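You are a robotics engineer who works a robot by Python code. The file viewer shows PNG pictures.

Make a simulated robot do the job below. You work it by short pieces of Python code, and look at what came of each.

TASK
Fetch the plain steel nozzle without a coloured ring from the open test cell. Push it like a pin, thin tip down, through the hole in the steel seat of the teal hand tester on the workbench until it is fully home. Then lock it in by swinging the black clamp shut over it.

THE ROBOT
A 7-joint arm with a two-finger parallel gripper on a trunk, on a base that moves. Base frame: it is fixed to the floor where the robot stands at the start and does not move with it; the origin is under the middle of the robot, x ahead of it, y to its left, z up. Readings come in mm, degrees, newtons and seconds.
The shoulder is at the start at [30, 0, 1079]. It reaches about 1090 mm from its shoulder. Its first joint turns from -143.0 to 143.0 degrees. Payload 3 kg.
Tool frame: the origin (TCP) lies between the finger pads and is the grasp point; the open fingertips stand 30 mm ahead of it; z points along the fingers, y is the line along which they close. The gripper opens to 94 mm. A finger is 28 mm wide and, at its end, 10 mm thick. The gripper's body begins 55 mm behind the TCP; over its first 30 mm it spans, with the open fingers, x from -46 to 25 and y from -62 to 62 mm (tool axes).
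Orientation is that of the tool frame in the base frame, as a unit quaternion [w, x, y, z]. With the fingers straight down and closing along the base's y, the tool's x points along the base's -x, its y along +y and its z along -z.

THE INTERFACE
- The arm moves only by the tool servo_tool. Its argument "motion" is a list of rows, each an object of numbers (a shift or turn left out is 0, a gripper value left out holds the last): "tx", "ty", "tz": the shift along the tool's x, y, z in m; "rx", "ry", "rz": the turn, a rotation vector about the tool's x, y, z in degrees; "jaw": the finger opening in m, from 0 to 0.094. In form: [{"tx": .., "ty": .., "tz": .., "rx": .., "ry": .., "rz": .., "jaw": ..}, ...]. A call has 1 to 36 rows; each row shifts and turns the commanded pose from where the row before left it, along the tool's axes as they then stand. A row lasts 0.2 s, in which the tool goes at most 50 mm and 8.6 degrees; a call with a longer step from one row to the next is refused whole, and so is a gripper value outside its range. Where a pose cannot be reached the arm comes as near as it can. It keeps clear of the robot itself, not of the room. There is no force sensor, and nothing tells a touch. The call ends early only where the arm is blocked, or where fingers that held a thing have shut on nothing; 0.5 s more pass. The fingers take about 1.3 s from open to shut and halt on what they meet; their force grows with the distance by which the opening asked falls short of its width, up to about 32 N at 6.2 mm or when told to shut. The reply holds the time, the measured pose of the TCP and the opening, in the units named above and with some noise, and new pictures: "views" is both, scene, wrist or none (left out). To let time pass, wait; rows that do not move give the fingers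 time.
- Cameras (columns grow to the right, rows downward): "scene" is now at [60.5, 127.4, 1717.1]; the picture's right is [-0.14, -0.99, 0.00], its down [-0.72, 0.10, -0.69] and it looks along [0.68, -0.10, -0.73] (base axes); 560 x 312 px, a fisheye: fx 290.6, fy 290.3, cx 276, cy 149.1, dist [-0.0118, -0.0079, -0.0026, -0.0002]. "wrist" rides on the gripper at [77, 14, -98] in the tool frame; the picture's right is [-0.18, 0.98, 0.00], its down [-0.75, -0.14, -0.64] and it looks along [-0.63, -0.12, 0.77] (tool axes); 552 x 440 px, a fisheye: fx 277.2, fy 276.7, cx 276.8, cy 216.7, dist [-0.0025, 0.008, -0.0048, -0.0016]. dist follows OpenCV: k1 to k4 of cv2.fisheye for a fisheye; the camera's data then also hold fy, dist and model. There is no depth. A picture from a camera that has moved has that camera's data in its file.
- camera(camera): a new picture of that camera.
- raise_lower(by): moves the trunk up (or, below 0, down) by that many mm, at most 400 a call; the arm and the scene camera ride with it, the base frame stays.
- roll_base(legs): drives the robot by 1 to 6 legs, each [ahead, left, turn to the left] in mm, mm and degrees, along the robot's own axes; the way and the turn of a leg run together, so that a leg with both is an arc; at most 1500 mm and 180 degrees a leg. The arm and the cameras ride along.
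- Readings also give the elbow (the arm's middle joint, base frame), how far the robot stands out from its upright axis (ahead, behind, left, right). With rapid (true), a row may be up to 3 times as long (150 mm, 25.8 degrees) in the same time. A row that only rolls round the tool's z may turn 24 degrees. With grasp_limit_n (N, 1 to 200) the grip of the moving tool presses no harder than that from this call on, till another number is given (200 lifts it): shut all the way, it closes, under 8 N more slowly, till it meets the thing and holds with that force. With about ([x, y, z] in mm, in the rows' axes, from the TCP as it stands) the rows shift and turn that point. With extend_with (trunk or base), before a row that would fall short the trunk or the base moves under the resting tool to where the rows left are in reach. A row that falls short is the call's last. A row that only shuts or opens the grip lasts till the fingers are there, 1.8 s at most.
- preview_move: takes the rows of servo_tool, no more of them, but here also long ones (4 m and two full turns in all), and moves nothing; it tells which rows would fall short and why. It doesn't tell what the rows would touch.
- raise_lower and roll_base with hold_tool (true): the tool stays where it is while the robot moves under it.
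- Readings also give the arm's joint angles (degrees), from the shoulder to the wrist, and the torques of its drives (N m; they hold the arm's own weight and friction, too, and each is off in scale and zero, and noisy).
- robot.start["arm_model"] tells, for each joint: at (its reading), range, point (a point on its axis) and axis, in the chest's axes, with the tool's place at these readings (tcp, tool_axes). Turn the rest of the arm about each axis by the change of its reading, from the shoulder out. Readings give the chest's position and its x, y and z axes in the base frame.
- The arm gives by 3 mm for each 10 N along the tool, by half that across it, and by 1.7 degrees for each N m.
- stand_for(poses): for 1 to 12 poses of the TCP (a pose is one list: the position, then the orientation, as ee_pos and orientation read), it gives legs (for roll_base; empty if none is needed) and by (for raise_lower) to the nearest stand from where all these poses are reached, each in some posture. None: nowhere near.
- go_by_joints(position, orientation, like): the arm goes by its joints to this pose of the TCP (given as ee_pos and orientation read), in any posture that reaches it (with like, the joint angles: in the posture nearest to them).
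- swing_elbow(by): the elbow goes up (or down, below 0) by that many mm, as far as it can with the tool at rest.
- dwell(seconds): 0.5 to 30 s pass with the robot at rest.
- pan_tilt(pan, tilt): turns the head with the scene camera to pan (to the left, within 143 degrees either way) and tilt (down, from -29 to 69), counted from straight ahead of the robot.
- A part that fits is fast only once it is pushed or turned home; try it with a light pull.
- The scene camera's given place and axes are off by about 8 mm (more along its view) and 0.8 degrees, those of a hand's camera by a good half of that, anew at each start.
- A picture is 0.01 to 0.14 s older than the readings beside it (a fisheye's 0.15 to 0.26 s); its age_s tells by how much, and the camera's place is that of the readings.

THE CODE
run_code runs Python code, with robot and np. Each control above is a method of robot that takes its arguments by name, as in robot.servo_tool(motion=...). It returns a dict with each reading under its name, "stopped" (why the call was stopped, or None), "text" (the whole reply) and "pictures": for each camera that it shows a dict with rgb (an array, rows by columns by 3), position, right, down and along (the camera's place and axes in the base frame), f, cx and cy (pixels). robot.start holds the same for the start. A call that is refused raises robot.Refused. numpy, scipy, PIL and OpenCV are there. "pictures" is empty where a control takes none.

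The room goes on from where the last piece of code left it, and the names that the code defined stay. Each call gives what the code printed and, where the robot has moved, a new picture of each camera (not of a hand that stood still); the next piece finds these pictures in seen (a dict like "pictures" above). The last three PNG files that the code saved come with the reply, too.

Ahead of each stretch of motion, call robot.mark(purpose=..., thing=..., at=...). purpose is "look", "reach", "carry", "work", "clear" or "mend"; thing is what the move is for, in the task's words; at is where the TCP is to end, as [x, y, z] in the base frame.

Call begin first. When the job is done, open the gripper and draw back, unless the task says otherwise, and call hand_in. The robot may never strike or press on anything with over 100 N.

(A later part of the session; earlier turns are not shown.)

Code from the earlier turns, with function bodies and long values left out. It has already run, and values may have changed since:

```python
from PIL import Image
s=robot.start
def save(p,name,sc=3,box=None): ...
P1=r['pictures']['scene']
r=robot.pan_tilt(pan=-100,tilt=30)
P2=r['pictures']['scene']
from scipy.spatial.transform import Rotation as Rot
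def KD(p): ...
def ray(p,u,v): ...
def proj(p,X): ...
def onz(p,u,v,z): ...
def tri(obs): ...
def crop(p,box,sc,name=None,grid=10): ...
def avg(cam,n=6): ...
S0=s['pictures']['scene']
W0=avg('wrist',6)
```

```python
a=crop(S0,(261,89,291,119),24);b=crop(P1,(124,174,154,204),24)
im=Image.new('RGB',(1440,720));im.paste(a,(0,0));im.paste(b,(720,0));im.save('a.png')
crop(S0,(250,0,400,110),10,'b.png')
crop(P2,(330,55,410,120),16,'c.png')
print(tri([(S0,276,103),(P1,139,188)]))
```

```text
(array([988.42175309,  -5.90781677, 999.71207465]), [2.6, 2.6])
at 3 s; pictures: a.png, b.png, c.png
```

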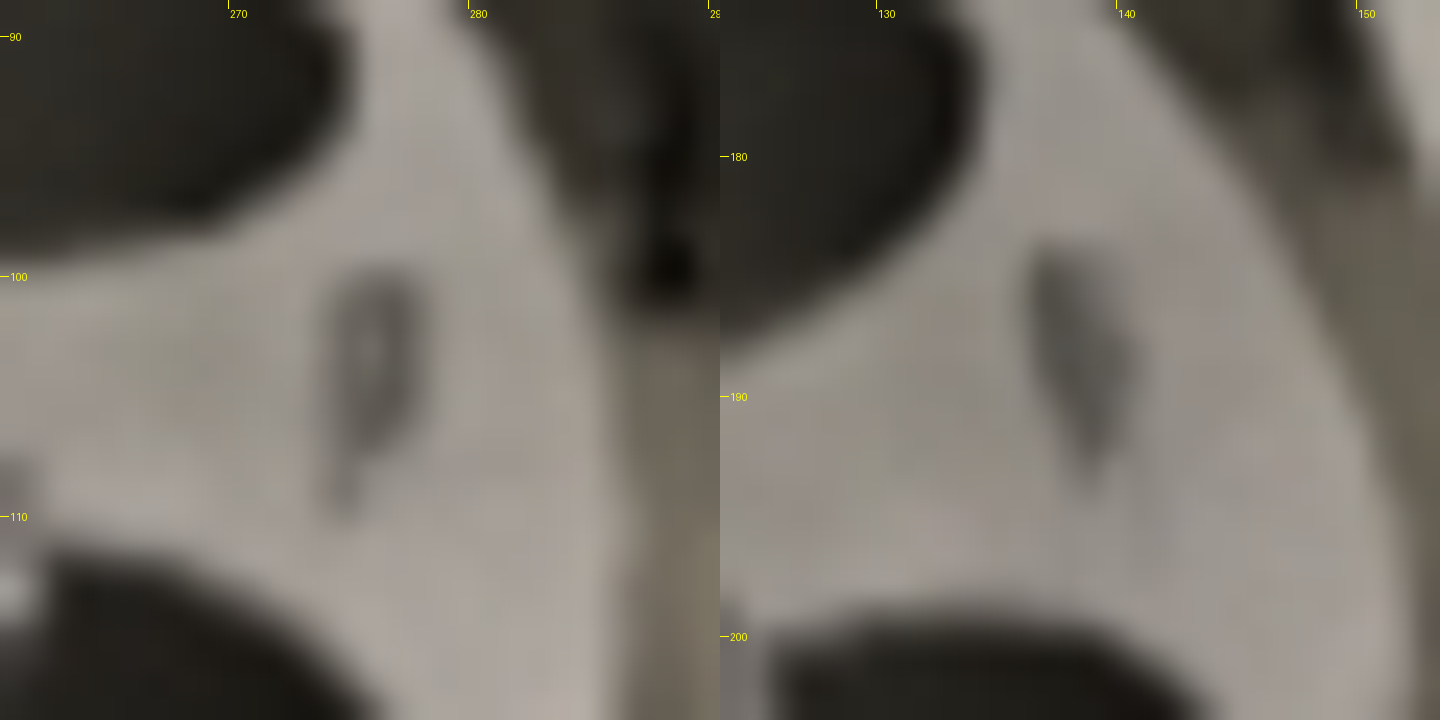

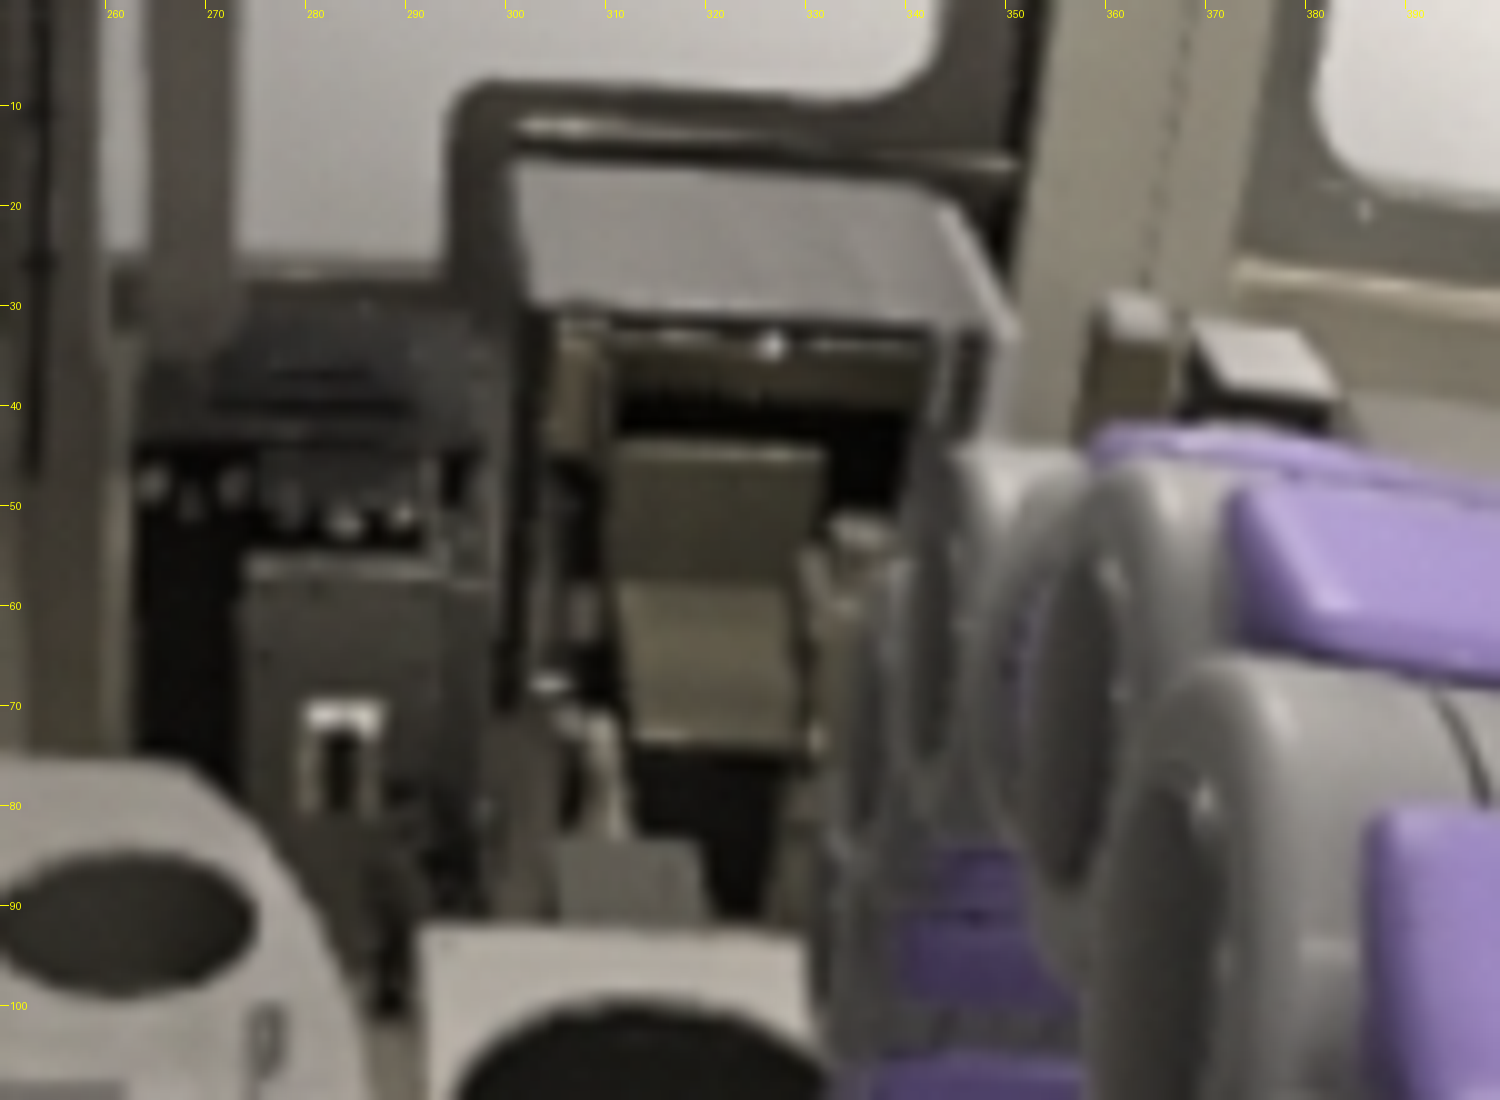

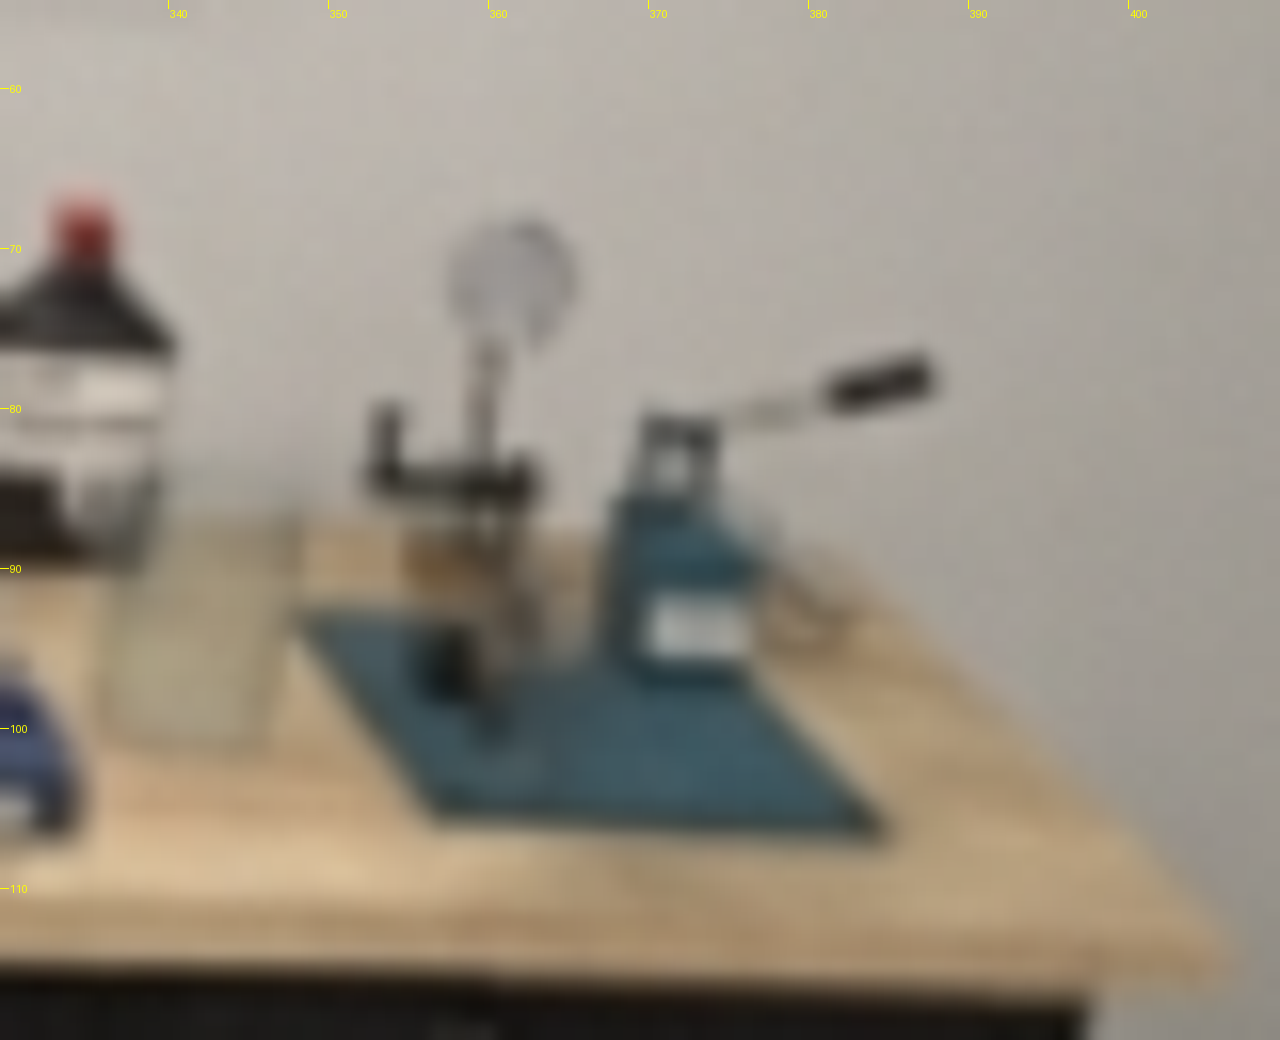

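```python
robot.mark(purpose="look",thing="plain steel nozzle",at=s['ee_pos'])
r=robot.pan_tilt(pan=0,tilt=36)
S1=avg('scene',8)
print({a:b for a,b in S1.items() if a!='rgb'})
save(S1,'s.png',3)
u,v=proj(S1,[988,-6,1000]);print(u,v)
crop(S1,(int(u)-60,int(v)-40,int(u)+30,int(v)+50),14,'a.png')
print('T corner R',tri([(W0,479,321),(S0,261.5,113)]))
print('T corner L',tri([(W0,514.5,310),(S0,241,113)]))
print('T brass',tri([(W0,463,274),(S0,259,128.5)]))
```

```text
{'position': array([  70.2,  139.6, 1734. ]), 'right': array([-2.4e-03, -1.0e+00, -1.0e-04]), 'down': array([-0.5899,  0.0015, -0.8075]), 'along': array([ 0.8075, -0.0019, -0.5899]), 'f': 290.6, 'cx': 276.0, 'cy': 149.1, 'fy': 290.3, 'dist': array([-0.0118, -0.0079, -0.0026, -0.0002]), 'model': 'fisheye', 'age_s': 0.207}
311.2975536003627 161.6531577062439
T corner R (array([ 744.89212527,   73.93448397, 1150.73886235]), [1.0, 1.0])
T corner L (array([ 757.05049224,  136.37439683, 1148.38479969]), [1.3, 1.3])
T brass (array([ 748.68170332,   83.72222011, 1083.98619387]), [1.1, 1.1])
at 5 s; pictures: scene, wrist, s.png, a.png
```

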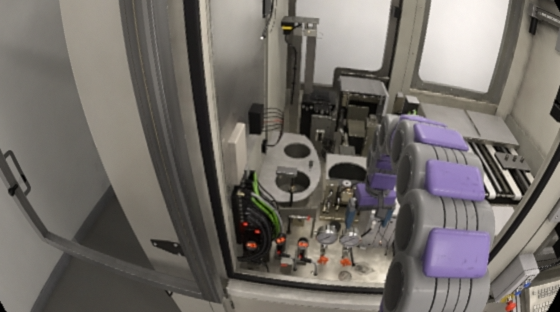

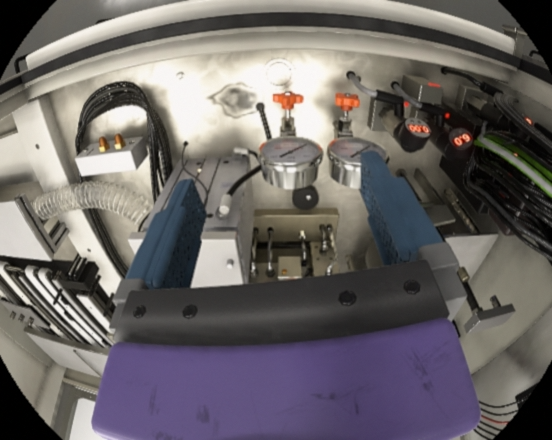

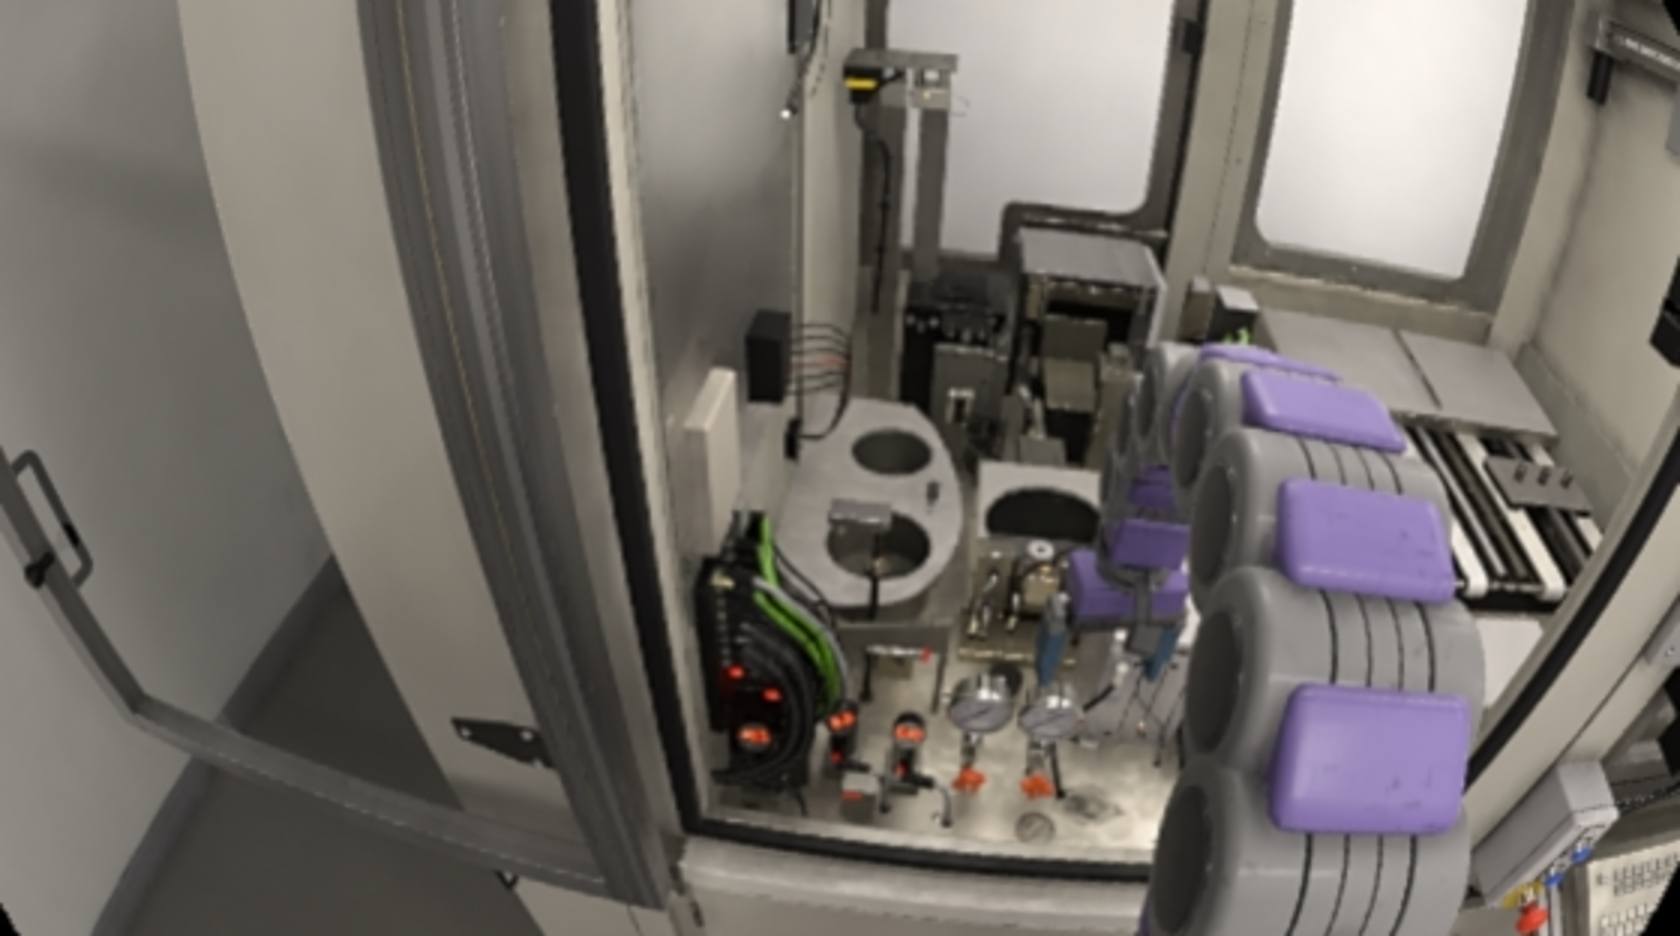

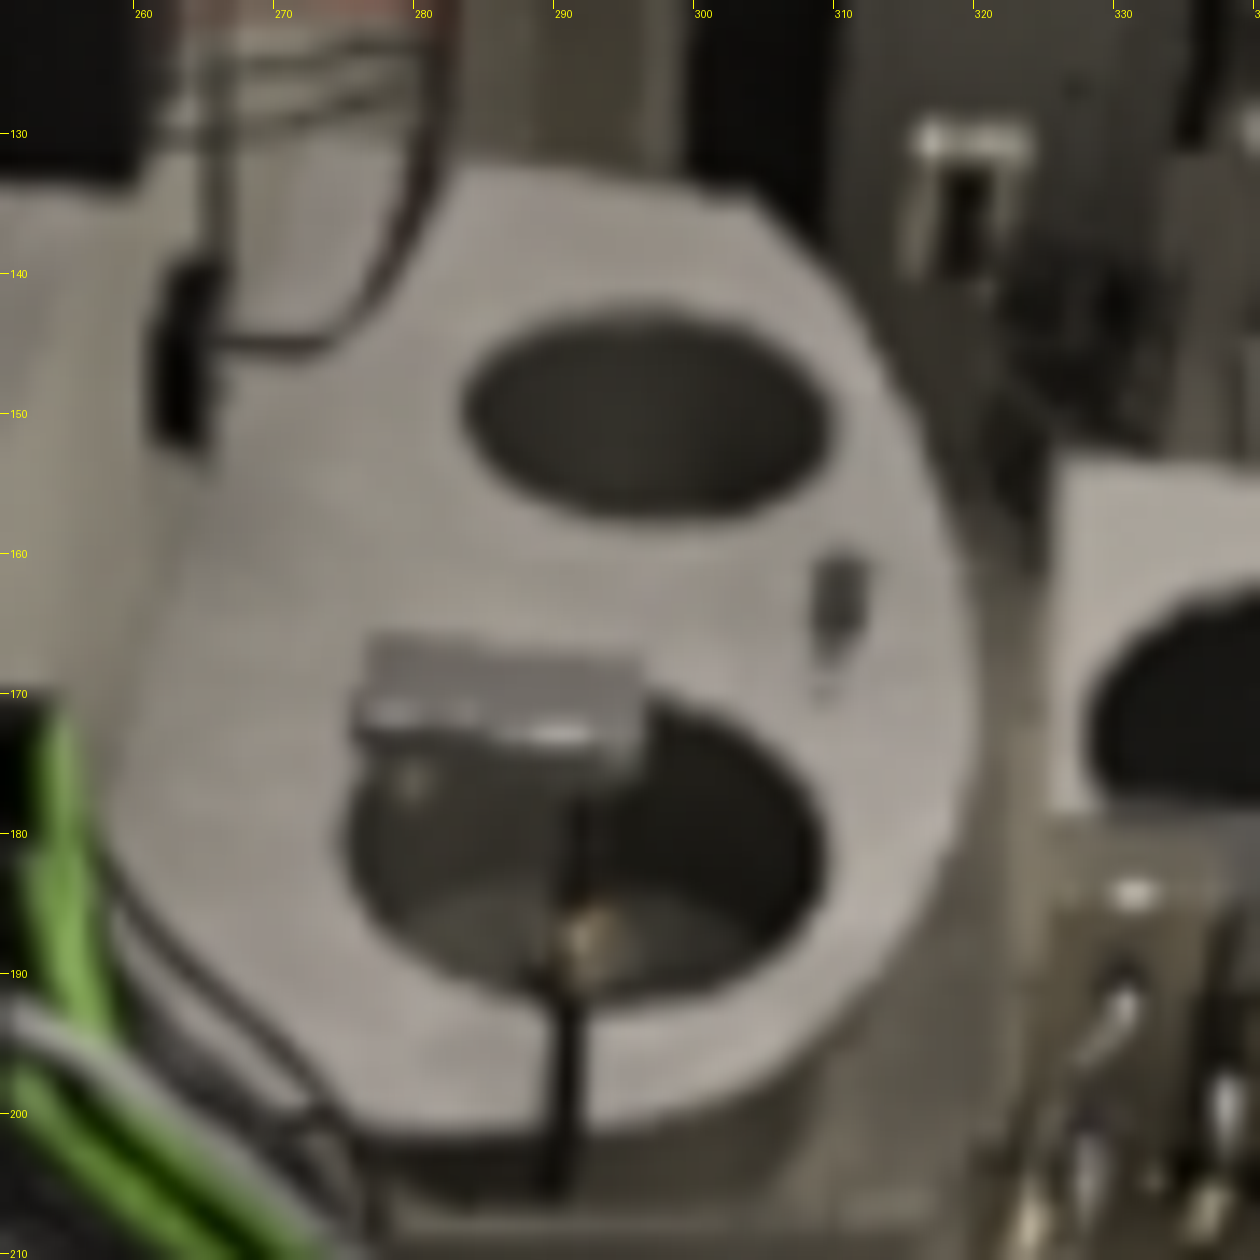

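```python
np.set_printoptions(precision=2,suppress=True)
print('cab bottom',onz(S0,300,293,0),onz(S0,230,291,0),onz(S0,300,293,100))
print('seal',tri([(W0,290,19),(S0,320,226.5)]))
print('sill outer',onz(S0,300,243,880),onz(S0,300,228,880))
print('left post',onz(S0,208,223,880),'right post',onz(P1,330,238,880), onz(P2,118,290,880))
print('door bottom',onz(S1,218,302,860),onz(S1,45,238,860))
print('nozzle 3 views',tri([(S0,276.1,103.5),(P1,138.7,187.7),(S1,310.3,163.6)]))
print('far hole',tri([(S0,261.5,91.7),(P1,122.3,180.3),(S1,296.7,150.2)]))
print('near hole',tri([(S0,259.3,122),(P1,128.5,212.3),(S1,292.3,181)]))
print('bench legs',onz(P2,379,190,0),onz(P2,213,191,0),'corner',onz(P2,413,158,0),'wall',onz(P2,503,310,0))
for z in(850,900,950): print(z,'bench',onz(P2,406,114,z),onz(P2,194,110,z),'tester',onz(P2,357,105.5,z),onz(P2,385,106.5,z),onz(P2,348,93,z))
print('kbd',tri([(P1,482,189),(P2,217.5,164)]),tri([(P1,414,257),(P2,196,258)]))
def quat(R):
    q=Rot.from_matrix(R).as_quat(); return [float(q[3]),float(q[0]),float(q[1]),float(q[2])]
def mat(q): return Rot.from_quat([q[1],q[2],q[3],q[0]]).as_matrix()
def Rdown(az,tilt=0):
    a=np.radians(az); x=np.array([np.cos(a),np.sin(a),0]); z=np.array([0,0,-1.]); y=np.cross(z,x)
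    return np.stack([x,y,z],1)@Rot.from_euler('y',tilt,degrees=True).as_matrix()
for az in(-17,163):
  for x in (940,990):
    print(az,x,robot.stand_for(poses=[[x,-5,1030]+quat(Rdown(az)),[x,-5,1130]+quat(Rdown(az))])['text'])
```

```text
cab bottom [488.84 -77.62   0.  ] [555.   331.88   0.  ] [463.89 -65.68 100.  ]
seal (array([477.11, -76.63, 884.6 ]), [0.2, 0.2])
sill outer [431.72  -2.06 880.  ] [484.93 -12.05 880.  ]
left post [541.75 285.   880.  ] right post [ 415.02 -492.71  880.  ] [ 432.96 -528.79  880.  ]
door bottom [444.2  322.71 860.  ] [ 598.09 1165.99  860.  ]
nozzle 3 views (array([ 959.93,   -1.01, 1018.62]), [2.5, 7.0, 5.6])
far hole (array([1071.31,   45.49, 1002.85]), [2.6, 7.5, 6.0])
near hole (array([ 831.93,   77.46, 1041.78]), [2.1, 5.0, 4.4])
bench legs [-1457.04 -1948.49     0.  ] [  174.98 -2236.21    -0.  ] corner [-2209.77 -2434.52     0.  ] wall [-1831.88  -265.76     0.  ]
850 bench [-1534.13 -1896.82   850.  ] [  247.44 -2256.49   850.  ] tester [-1152.38 -2123.22   850.  ] [-1417.3  -2077.64   850.  ] [-1206.88 -2455.67   850.  ]
900 bench [-1450.81 -1788.47   900.  ] [  231.19 -2128.04   900.  ] tester [-1090.39 -2002.21   900.  ] [-1340.51 -1959.18   900.  ] [-1141.85 -2316.09   900.  ]
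950 bench [-1367.48 -1680.12   950.  ] [  214.94 -1999.58   950.  ] tester [-1028.4  -1881.21   950.  ] [-1263.71 -1840.72   950.  ] [-1076.81 -2176.5    950.  ]
kbd (array([   33.42, -1208.67,   941.94]), [11.8, 11.8]) (array([ 126.78, -641.31,  906.06]), [9.1, 9.1])
-17 940 legs: [[1200.0, 600.0, 0.0], [0.0, 0.0, 15.0]]
by: 0.0
-17 990 legs: [[1200.0, 600.0, 0.0], [0.0, 0.0, 15.0]]
by: 0.0
163 940 legs: [[1200.0, 600.0, 0.0], [0.0, 0.0, 15.0]]
by: 0.0
163 990 legs: [[1200.0, 600.0, 0.0], [0.0, 0.0, 15.0]]
by: 0.0
at 5 s; pictures: scene, wrist
```

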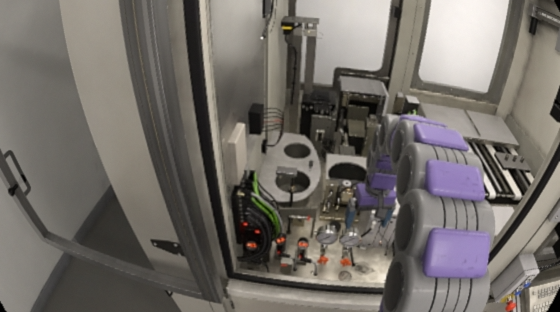

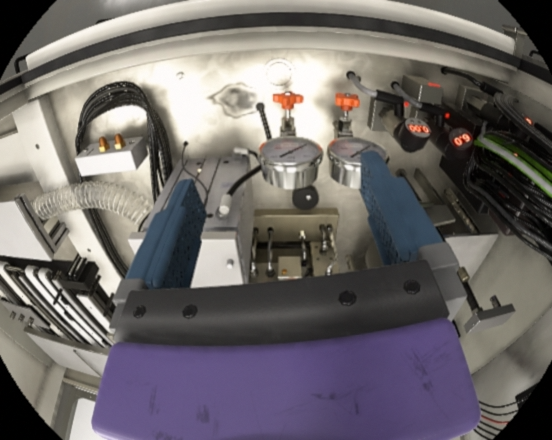

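```python
AM=s['arm_model']
at=np.array(AM['at']);PT=np.array(AM['point']);AX=np.array(AM['axis']);RNG=np.array(AM['range'])
def fk(q,full=False):
    R=np.eye(3);t=np.zeros(3);pts=[]
    for i in range(7):
        pts.append(R@PT[i]+t)
        Ri=Rot.from_rotvec(AX[i]*np.radians(q[i]-at[i])).as_matrix()
        t=R@(PT[i]-Ri@PT[i])+t; R=R@Ri
    p=R@np.array(AM['tcp'])+t; Rt=R@np.array(AM['tool_axes']).T
    return (p,Rt,np.array(pts)) if full else (p,Rt)
from scipy.optimize import least_squares
def ik(p,R,q0,chest=(3.3,0,1163.1),head=0):
    C=Rot.from_euler('z',head,degrees=True).as_matrix()
    pl=C.T@(np.array(p)-np.array(chest));Rl=C.T@R
    def f(q):
        a,b=fk(q); return np.r_[a-pl,300*Rot.from_matrix(b@Rl.T).as_rotvec(),0.01*(q-q0)]
    q0=np.clip(np.array(q0,float),RNG[:,0]+.01,RNG[:,1]-.01)
    r=least_squares(f,q0,bounds=(RNG[:,0],RNG[:,1])); return r.x,np.linalg.norm(r.fun[:6])
for cz in(1000,1080,1163,1250,1350):
    for x in (700,750,800,850,900):
        q,e=ik([x,0,1045],Rdown(-17),[0,20,0,10,0,25,-160],chest=(3,0,cz)); print(cz,x,q.round(0),round(e,1))
def rows_to(p0,R0,p1,R1,n=1):
    rows=[];p=np.array(p0,float);R=R0.copy()
    rv=Rot.from_matrix(R0.T@R1).as_rotvec()/n
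    for i in range(n):
        d=R.T@((np.array(p1)-np.array(p0))/n)/1000
        rows.append(dict(tx=d[0],ty=d[1],tz=d[2],rx=np.degrees(rv[0]),ry=np.degrees(rv[1]),rz=np.degrees(rv[2])))
        R=R@Rot.from_rotvec(rv).as_matrix()
    return rows
for x in(760,800,840,880):
    print(x,robot.preview_move(motion=rows_to(s['ee_pos'],mat(s['orientation']),[x,0,1045],Rdown(-17),4))['text'])
```

```text
1000 700 [  -0.   20.    0.    1.   -0.   39. -163.] 8.5
1000 750 [  -0.   20.    0.    1.   -0.   37. -163.] 49.9
1000 800 [  -0.   21.    0.    1.   -0.   35. -163.] 91.3
1000 850 [  -0.   21.    0.    1.   -0.   34. -163.] 132.8
1000 900 [  -0.   21.    0.    1.   -0.   32. -163.] 174.5
1080 700 [  -0.   23.    0.    1.   -0.   36. -163.] 1.1
1080 750 [  -0.   23.    0.    1.   -0.   35. -163.] 43.0
1080 800 [  -0.   23.    0.    1.   -0.   33. -163.] 84.9
1080 850 [  -0.   23.    0.    1.   -0.   32. -163.] 126.9
1080 900 [  -0.   23.    0.    1.   -0.   30. -163.] 169.2
1163 700 [  -0.   25.    0.    1.   -0.   34. -163.] 2.4
1163 750 [  -0.   25.    0.    1.   -0.   33. -163.] 44.3
1163 800 [  -0.   25.    0.    1.   -0.   31. -163.] 86.3
1163 850 [  -0.   25.    0.    1.   -0.   30. -163.] 128.6
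1163 900 [  -0.   25.    0.    1.   -0.   28. -163.] 171.1
1250 700 [  -0.   28.    0.    1.   -0.   31. -163.] 13.6
1250 750 [  -0.   28.    0.    1.   -0.   30. -163.] 55.0
1250 800 [  -0.   27.    0.    1.   -0.   29. -163.] 96.8
1250 850 [  -0.   27.    0.    1.   -0.   27. -163.] 138.8
1250 900 [  -0.   27.    0.    1.   -0.   26. -163.] 181.2
1350 700 [  -0.   31.    0.    1.    0.   27. -163.] 38.6
1350 750 [  -0.   30.    0.    1.    0.   26. -163.] 79.0
1350 800 [  -0.   30.    0.    1.    0.   25. -163.] 119.9
1350 850 [  -0.   30.    0.    1.    0.   24. -163.] 161.3
1350 900 [  -0.   30.    0.    1.    0.   24. -163.] 203.2
760 every row is in reach
800 would fall short: row 4 (row 4: joint 6 at its end (1 is at the shoulder); short by 52.0 mm and 29.0 degrees; no clear posture reaches the last pose from here; it does with the base 100.0 mm ahead and 0.0 to the left; it does with the tool turned by [7.0, -13.0, 0.0] degrees about the base axes; with extend_with the robot looks for a place from which the rows are in reach)
840 would fall short: row 3, 4 (row 3: joint 6 at its end (1 is at the shoulder); short by 16.0 mm and 8.0 degrees; no clear posture reaches the last pose from here; it does with the base 100.0 mm ahead and 0.0 to the left; it does with the tool turned by [14.0, -26.0, 0.0] degrees about the base axes; with extend_with the robot looks for a place from which the rows are in reach)
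880 would fall short: row 3, 4 (row 3: the arm can't take that pose from this posture; short by 52.0 mm and 23.0 degrees; no clear posture reaches the last pose from here; it does with the base 200.0 mm ahead and 0.0 to the left; with extend_with the robot looks for a place from which the rows are in reach)
at 5 s; pictures: scene, wrist
```

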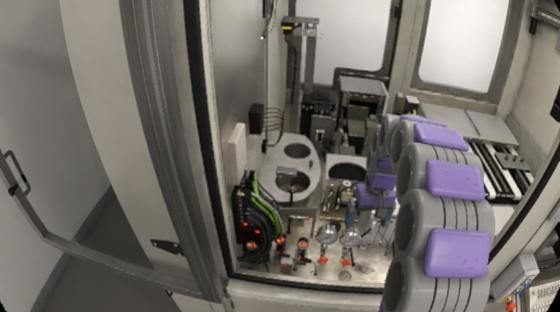

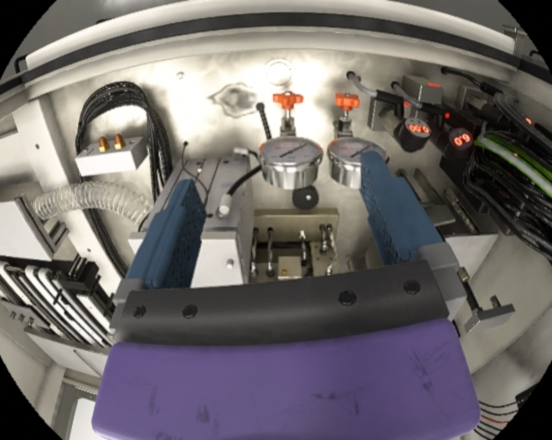

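```python
robot.mark(purpose="look",thing="floor in front of the test cell",at=s['ee_pos'])
r=robot.pan_tilt(pan=0,tilt=66)
S2=avg('scene',6)
print({a:b for a,b in S2.items() if a!='rgb'})
q=dict(S2);q['rgb']=255*(S2['rgb']/255)**0.7
crop(q,(0,0,560,312),3,'s.png',grid=20)
```

```text
{'position': array([  37.8,  139.9, 1691.3]), 'right': array([-0., -1., -0.]), 'down': array([-0.91,  0.  , -0.4 ]), 'along': array([ 0.4 ,  0.  , -0.91]), 'f': 290.6, 'cx': 276.0, 'cy': 149.1, 'fy': 290.3, 'dist': array([-0.01, -0.01, -0.  , -0.  ]), 'model': 'fisheye', 'age_s': 0.217}
at 7 s; pictures: scene, wrist, s.png
```

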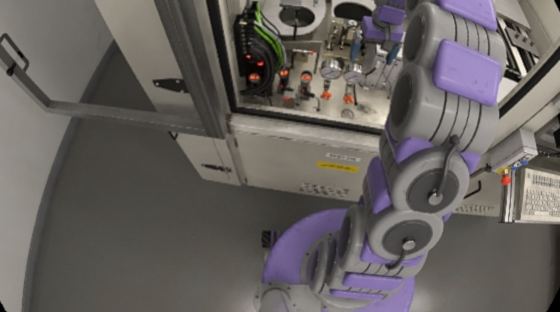

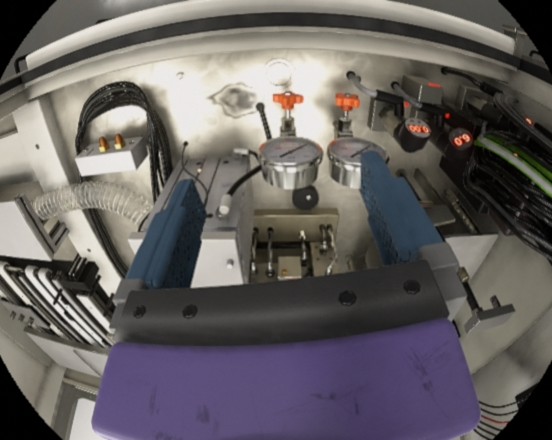

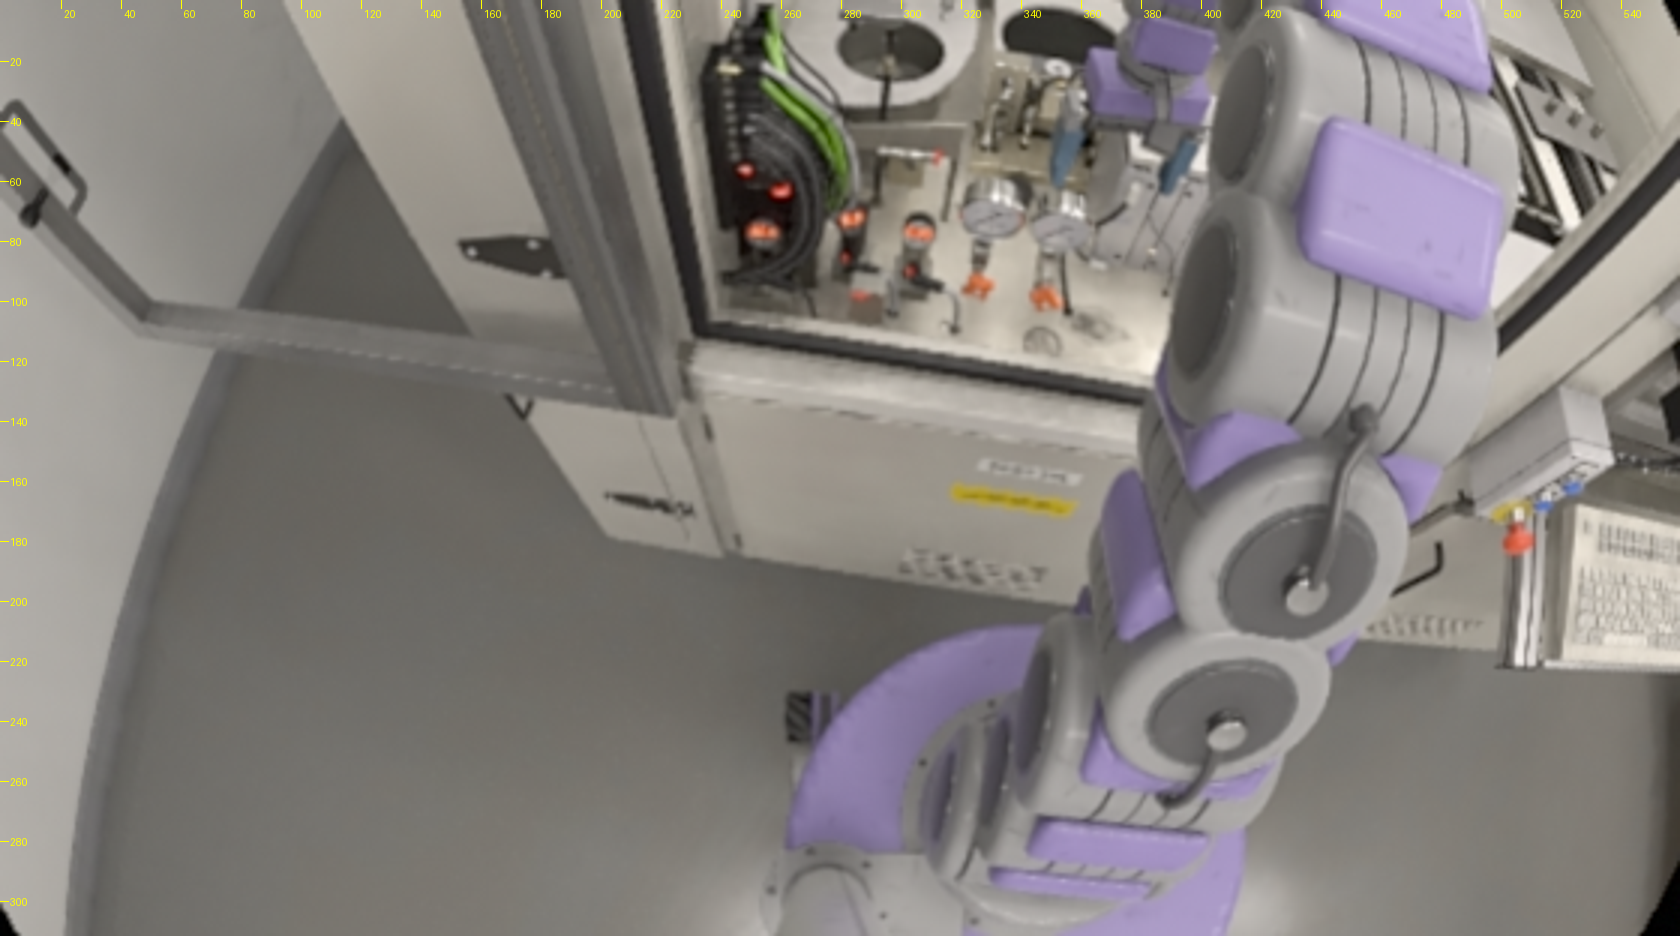

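```python
r=robot.pan_tilt(pan=0,tilt=24)
S3=avg('scene',6)
crop(S3,(0,0,560,312),3,'s.png',grid=20)
crop(S2,(190,90,400,220),8,'a.png')
crop(W0,(0,0,552,110),3,'b.png',grid=20)
for z in (0,60,100,140):
    a=onz(S2,243,185,z);b=onz(S2,355,201,z);c=onz(S2,490,216,z)
    d=c-a; n=np.array([-d[1],d[0],0]);n/=np.linalg.norm(n); print(z,a,b,c,np.degrees(np.arctan2(n[1],n[0])),n@a,n@b)
for uv in[(236,109),(300,119),(378,131)]: print('seal',onz(S2,*uv,885))
for uv in[(60,59),(150,34),(290,19),(400,28),(500,53)]: print('sealW',onz(W0,*uv,885))
for uv in[(30,58),(100,25),(190,3),(420,9),(510,41)]: print('outerW',onz(W0,*uv,878))
```

```text
0 [547.35 341.09   0.  ] [ 439.65 -342.33    0.  ] [  258.03 -1403.93     0.  ] -9.413842794530215 484.1867227421975 489.7225575949555
60 [529.27 333.96  60.  ] [ 425.39 -325.23   60.  ] [  250.22 -1349.16    60.  ] -9.413842794530215 467.52101817899927 472.8604655835426
100 [517.22 329.2  100.  ] [ 415.89 -313.82  100.  ] [  245.01 -1312.65   100.  ] -9.413842794530215 456.4105484702005 461.6190709092674
140 [505.17 324.44 140.  ] [ 406.39 -302.42  140.  ] [  239.8  -1276.14   140.  ] -9.413842794530215 445.30007876140166 450.3776762349921
seal [538.77 271.1  885.  ]
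seal [500.3   63.17 885.  ]
seal [ 459.58 -193.53  885.  ]
sealW [ 416.82 -414.12  885.  ]
sealW [ 447.41 -254.83  885.  ]
sealW [477.   -76.85 885.  ]
sealW [499.21  63.81 885.  ]
sealW [525.09 241.9  885.  ]
outerW [ 379.88 -485.98  878.  ]
outerW [ 401.06 -328.46  878.  ]
outerW [ 424.51 -193.73  878.  ]
outerW [471.22  99.47 878.  ]
outerW [502.69 271.32 878.  ]
at 8 s; pictures: scene, wrist, s.png, a.png, b.png
```

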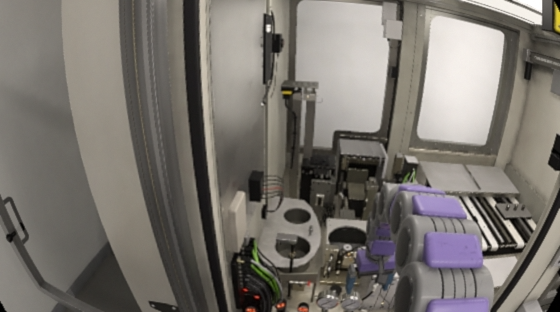

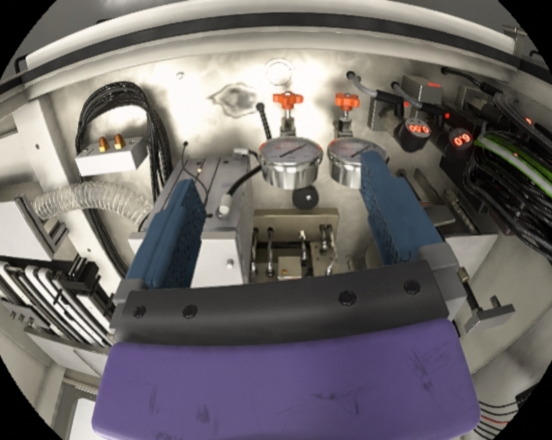

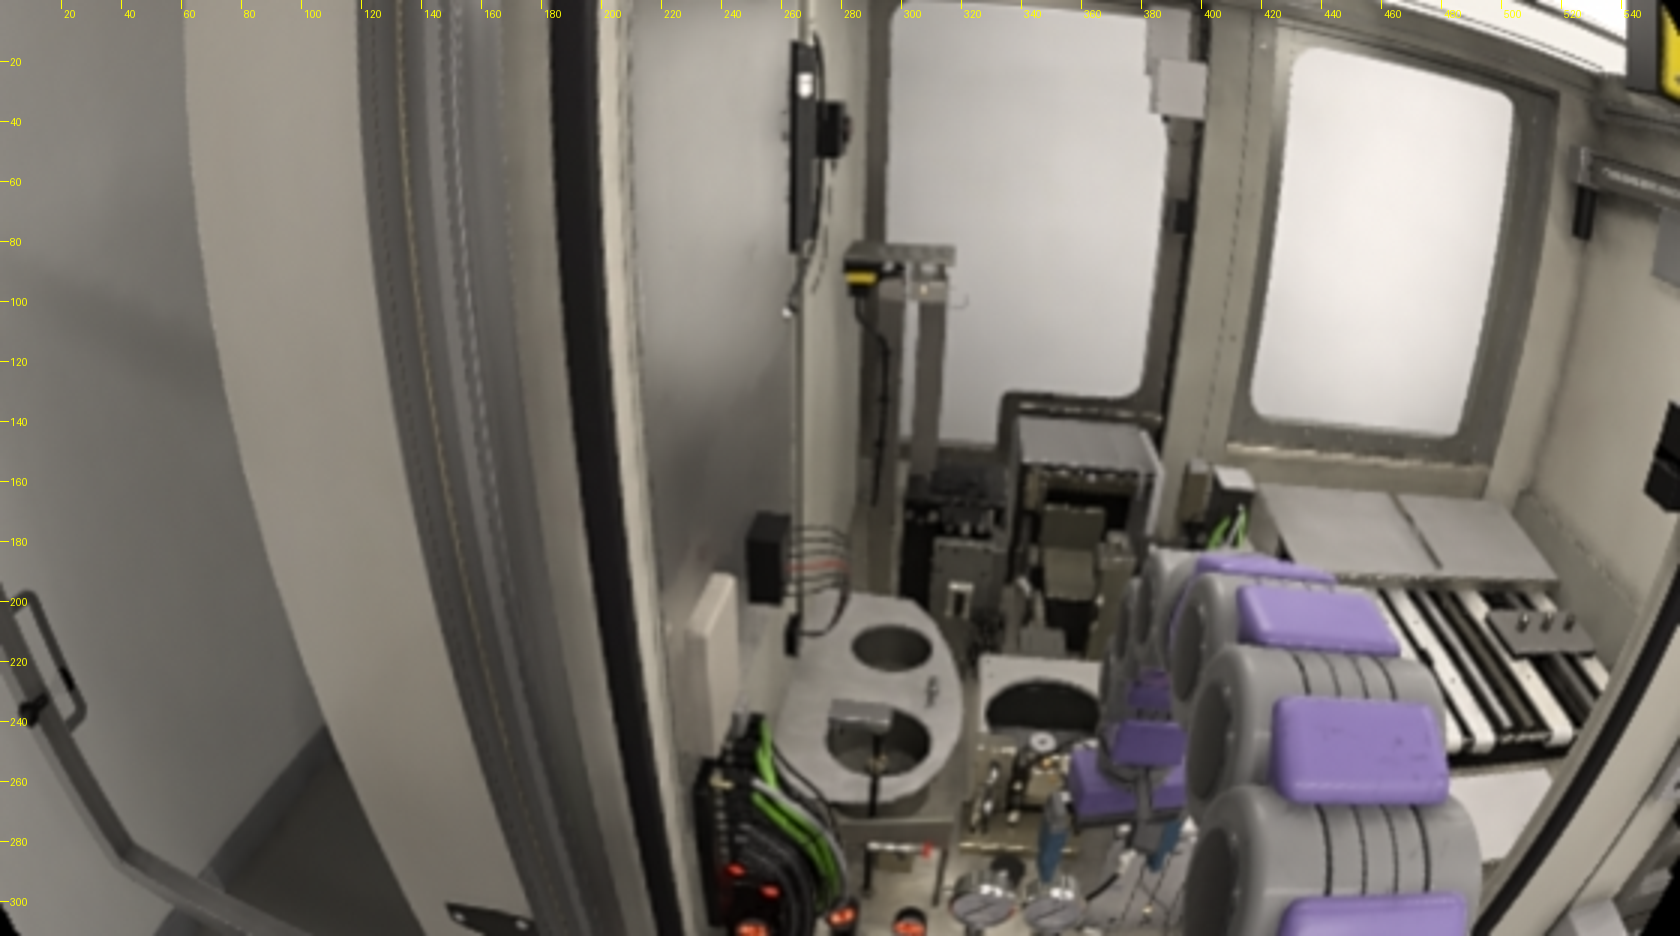

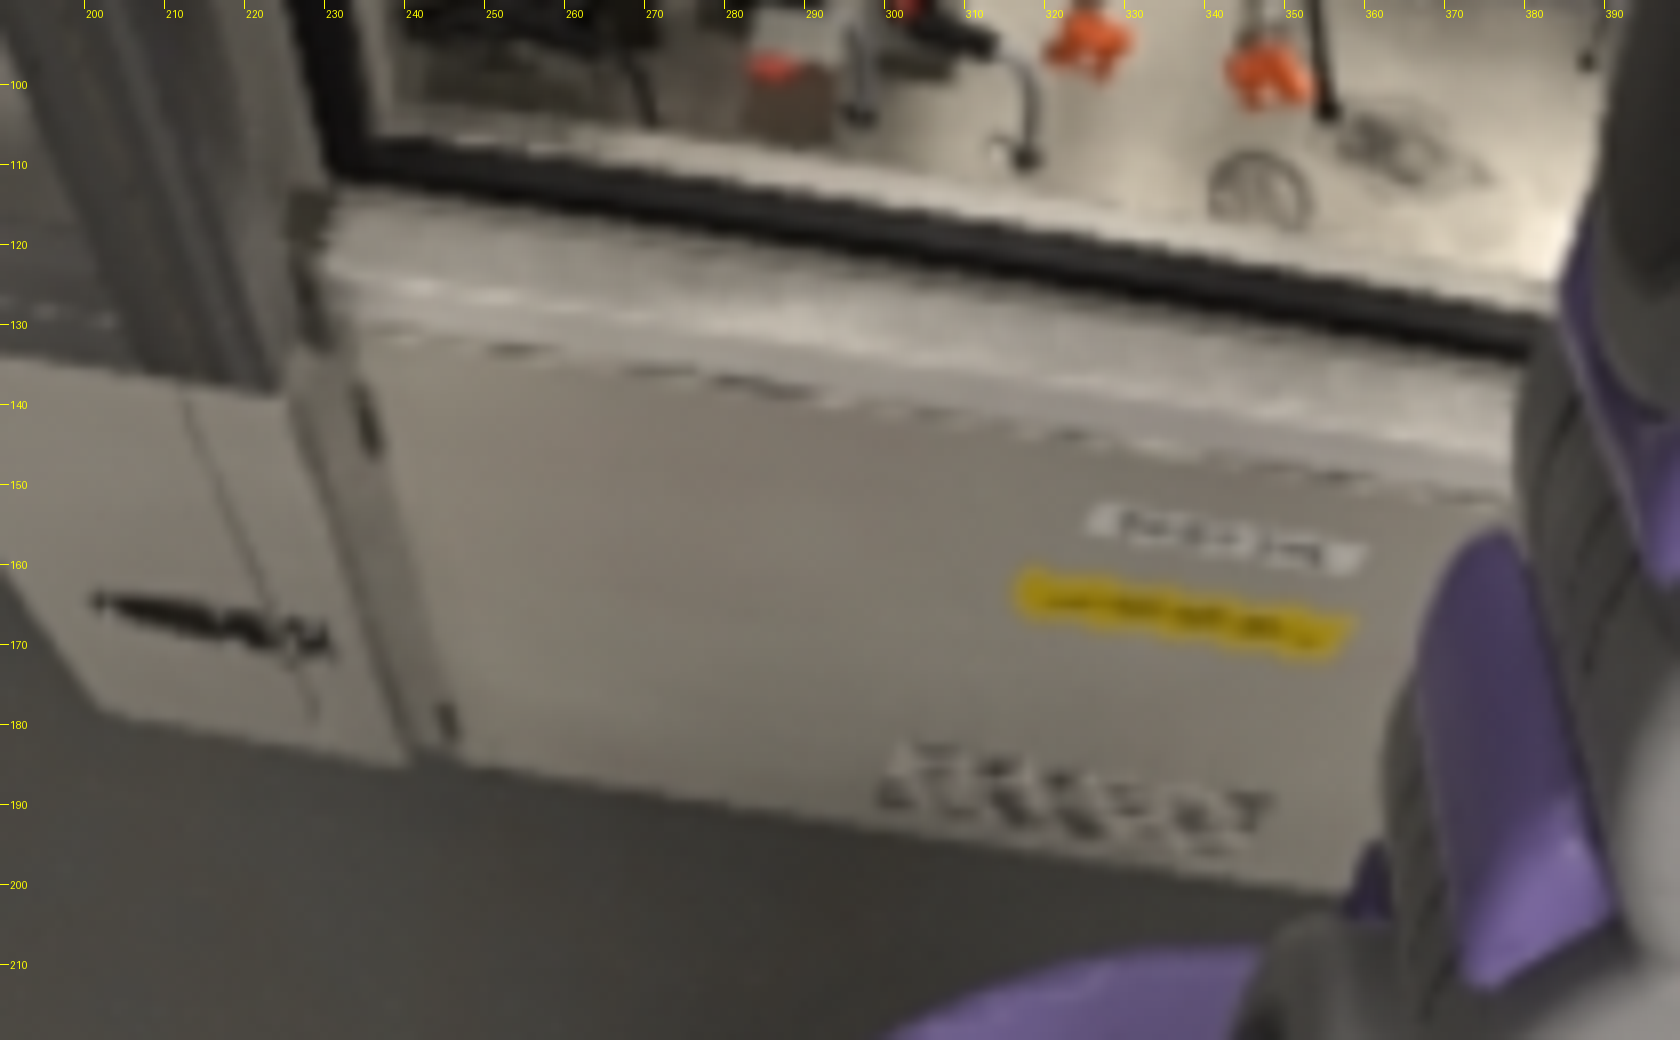

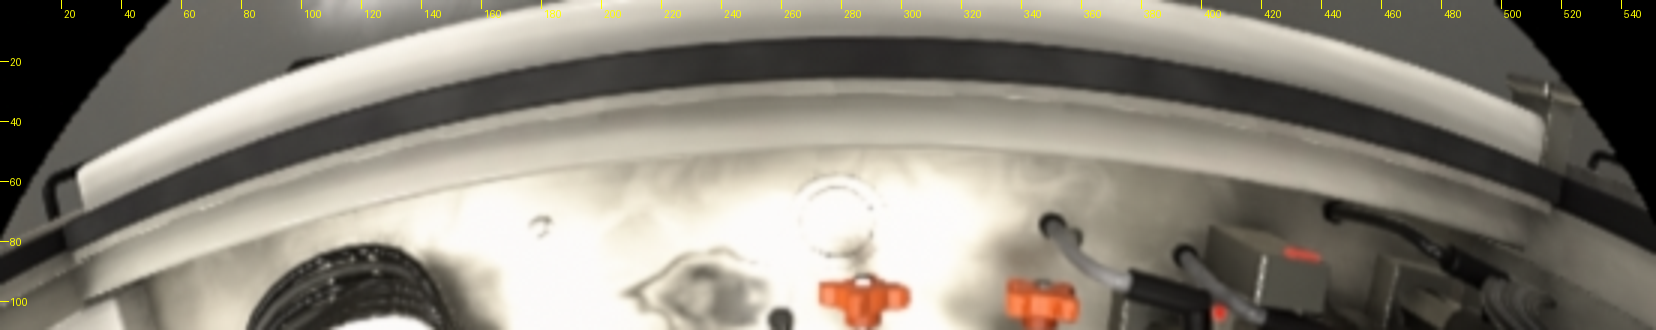

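```python
robot.mark(purpose="reach",thing="plain steel nozzle",at=[558,-107,1154])
r=robot.roll_base(legs=[[166,14,-9.5]],hold_tool=True)
print(r['text'])
r=robot.pan_tilt(pan=0,tilt=44)
S4=avg('scene',8)
print({a:b for a,b in S4.items() if a!='rgb'})
crop(S4,(0,0,560,312),3,'s.png',grid=20)
u,v=proj(S4,[970,-3,1010]);print(u,v)
crop(S4,(int(u)-60,int(v)-40,int(u)+30,int(v)+50),14,'a.png')
```

```text
time_s: 12.0
ee_pos: [559.1, -109.6, 1153.4]
orientation: [0.0, 0.003, 1.0, 0.002]
opening: 94.0
joint angles: [6.2, 3.4, 1.0, 30.5, -2.2, 15.9, -14.4]
joint torques: [0.64, -8.27, 0.76, -3.13, -0.09, -0.07, -0.11]
elbow: [413.0, -73.0, 1560.0]
trunk travel left (down, up): [-171.0, 219.0]
robot x, y, heading: [164.5, -1.0, -9.7]
stands out: [459.0, 294.0, 258.0, 263.0]
chest position: [170.1, 0.1, 1162.7]
chest axes: [[0.9858, -0.1682, -0.0014], [0.1682, 0.9858, -0.0003], [0.0014, 0.0001, 1.0]]
head pan, tilt: [0.0, 24.0]
{'position': array([ 253.2,  128. , 1720.9]), 'right': array([-0.17, -0.99,  0.  ]), 'down': array([-0.69,  0.12, -0.72]), 'along': array([ 0.71, -0.12, -0.7 ]), 'f': 290.6, 'cx': 276.0, 'cy': 149.1, 'fy': 290.3, 'dist': array([-0.01, -0.01, -0.  , -0.  ]), 'model': 'fisheye', 'age_s': 0.2}
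278.38294163671105 149.90298233449622
at 13 s; pictures: scene, wrist, s.png, a.png
```

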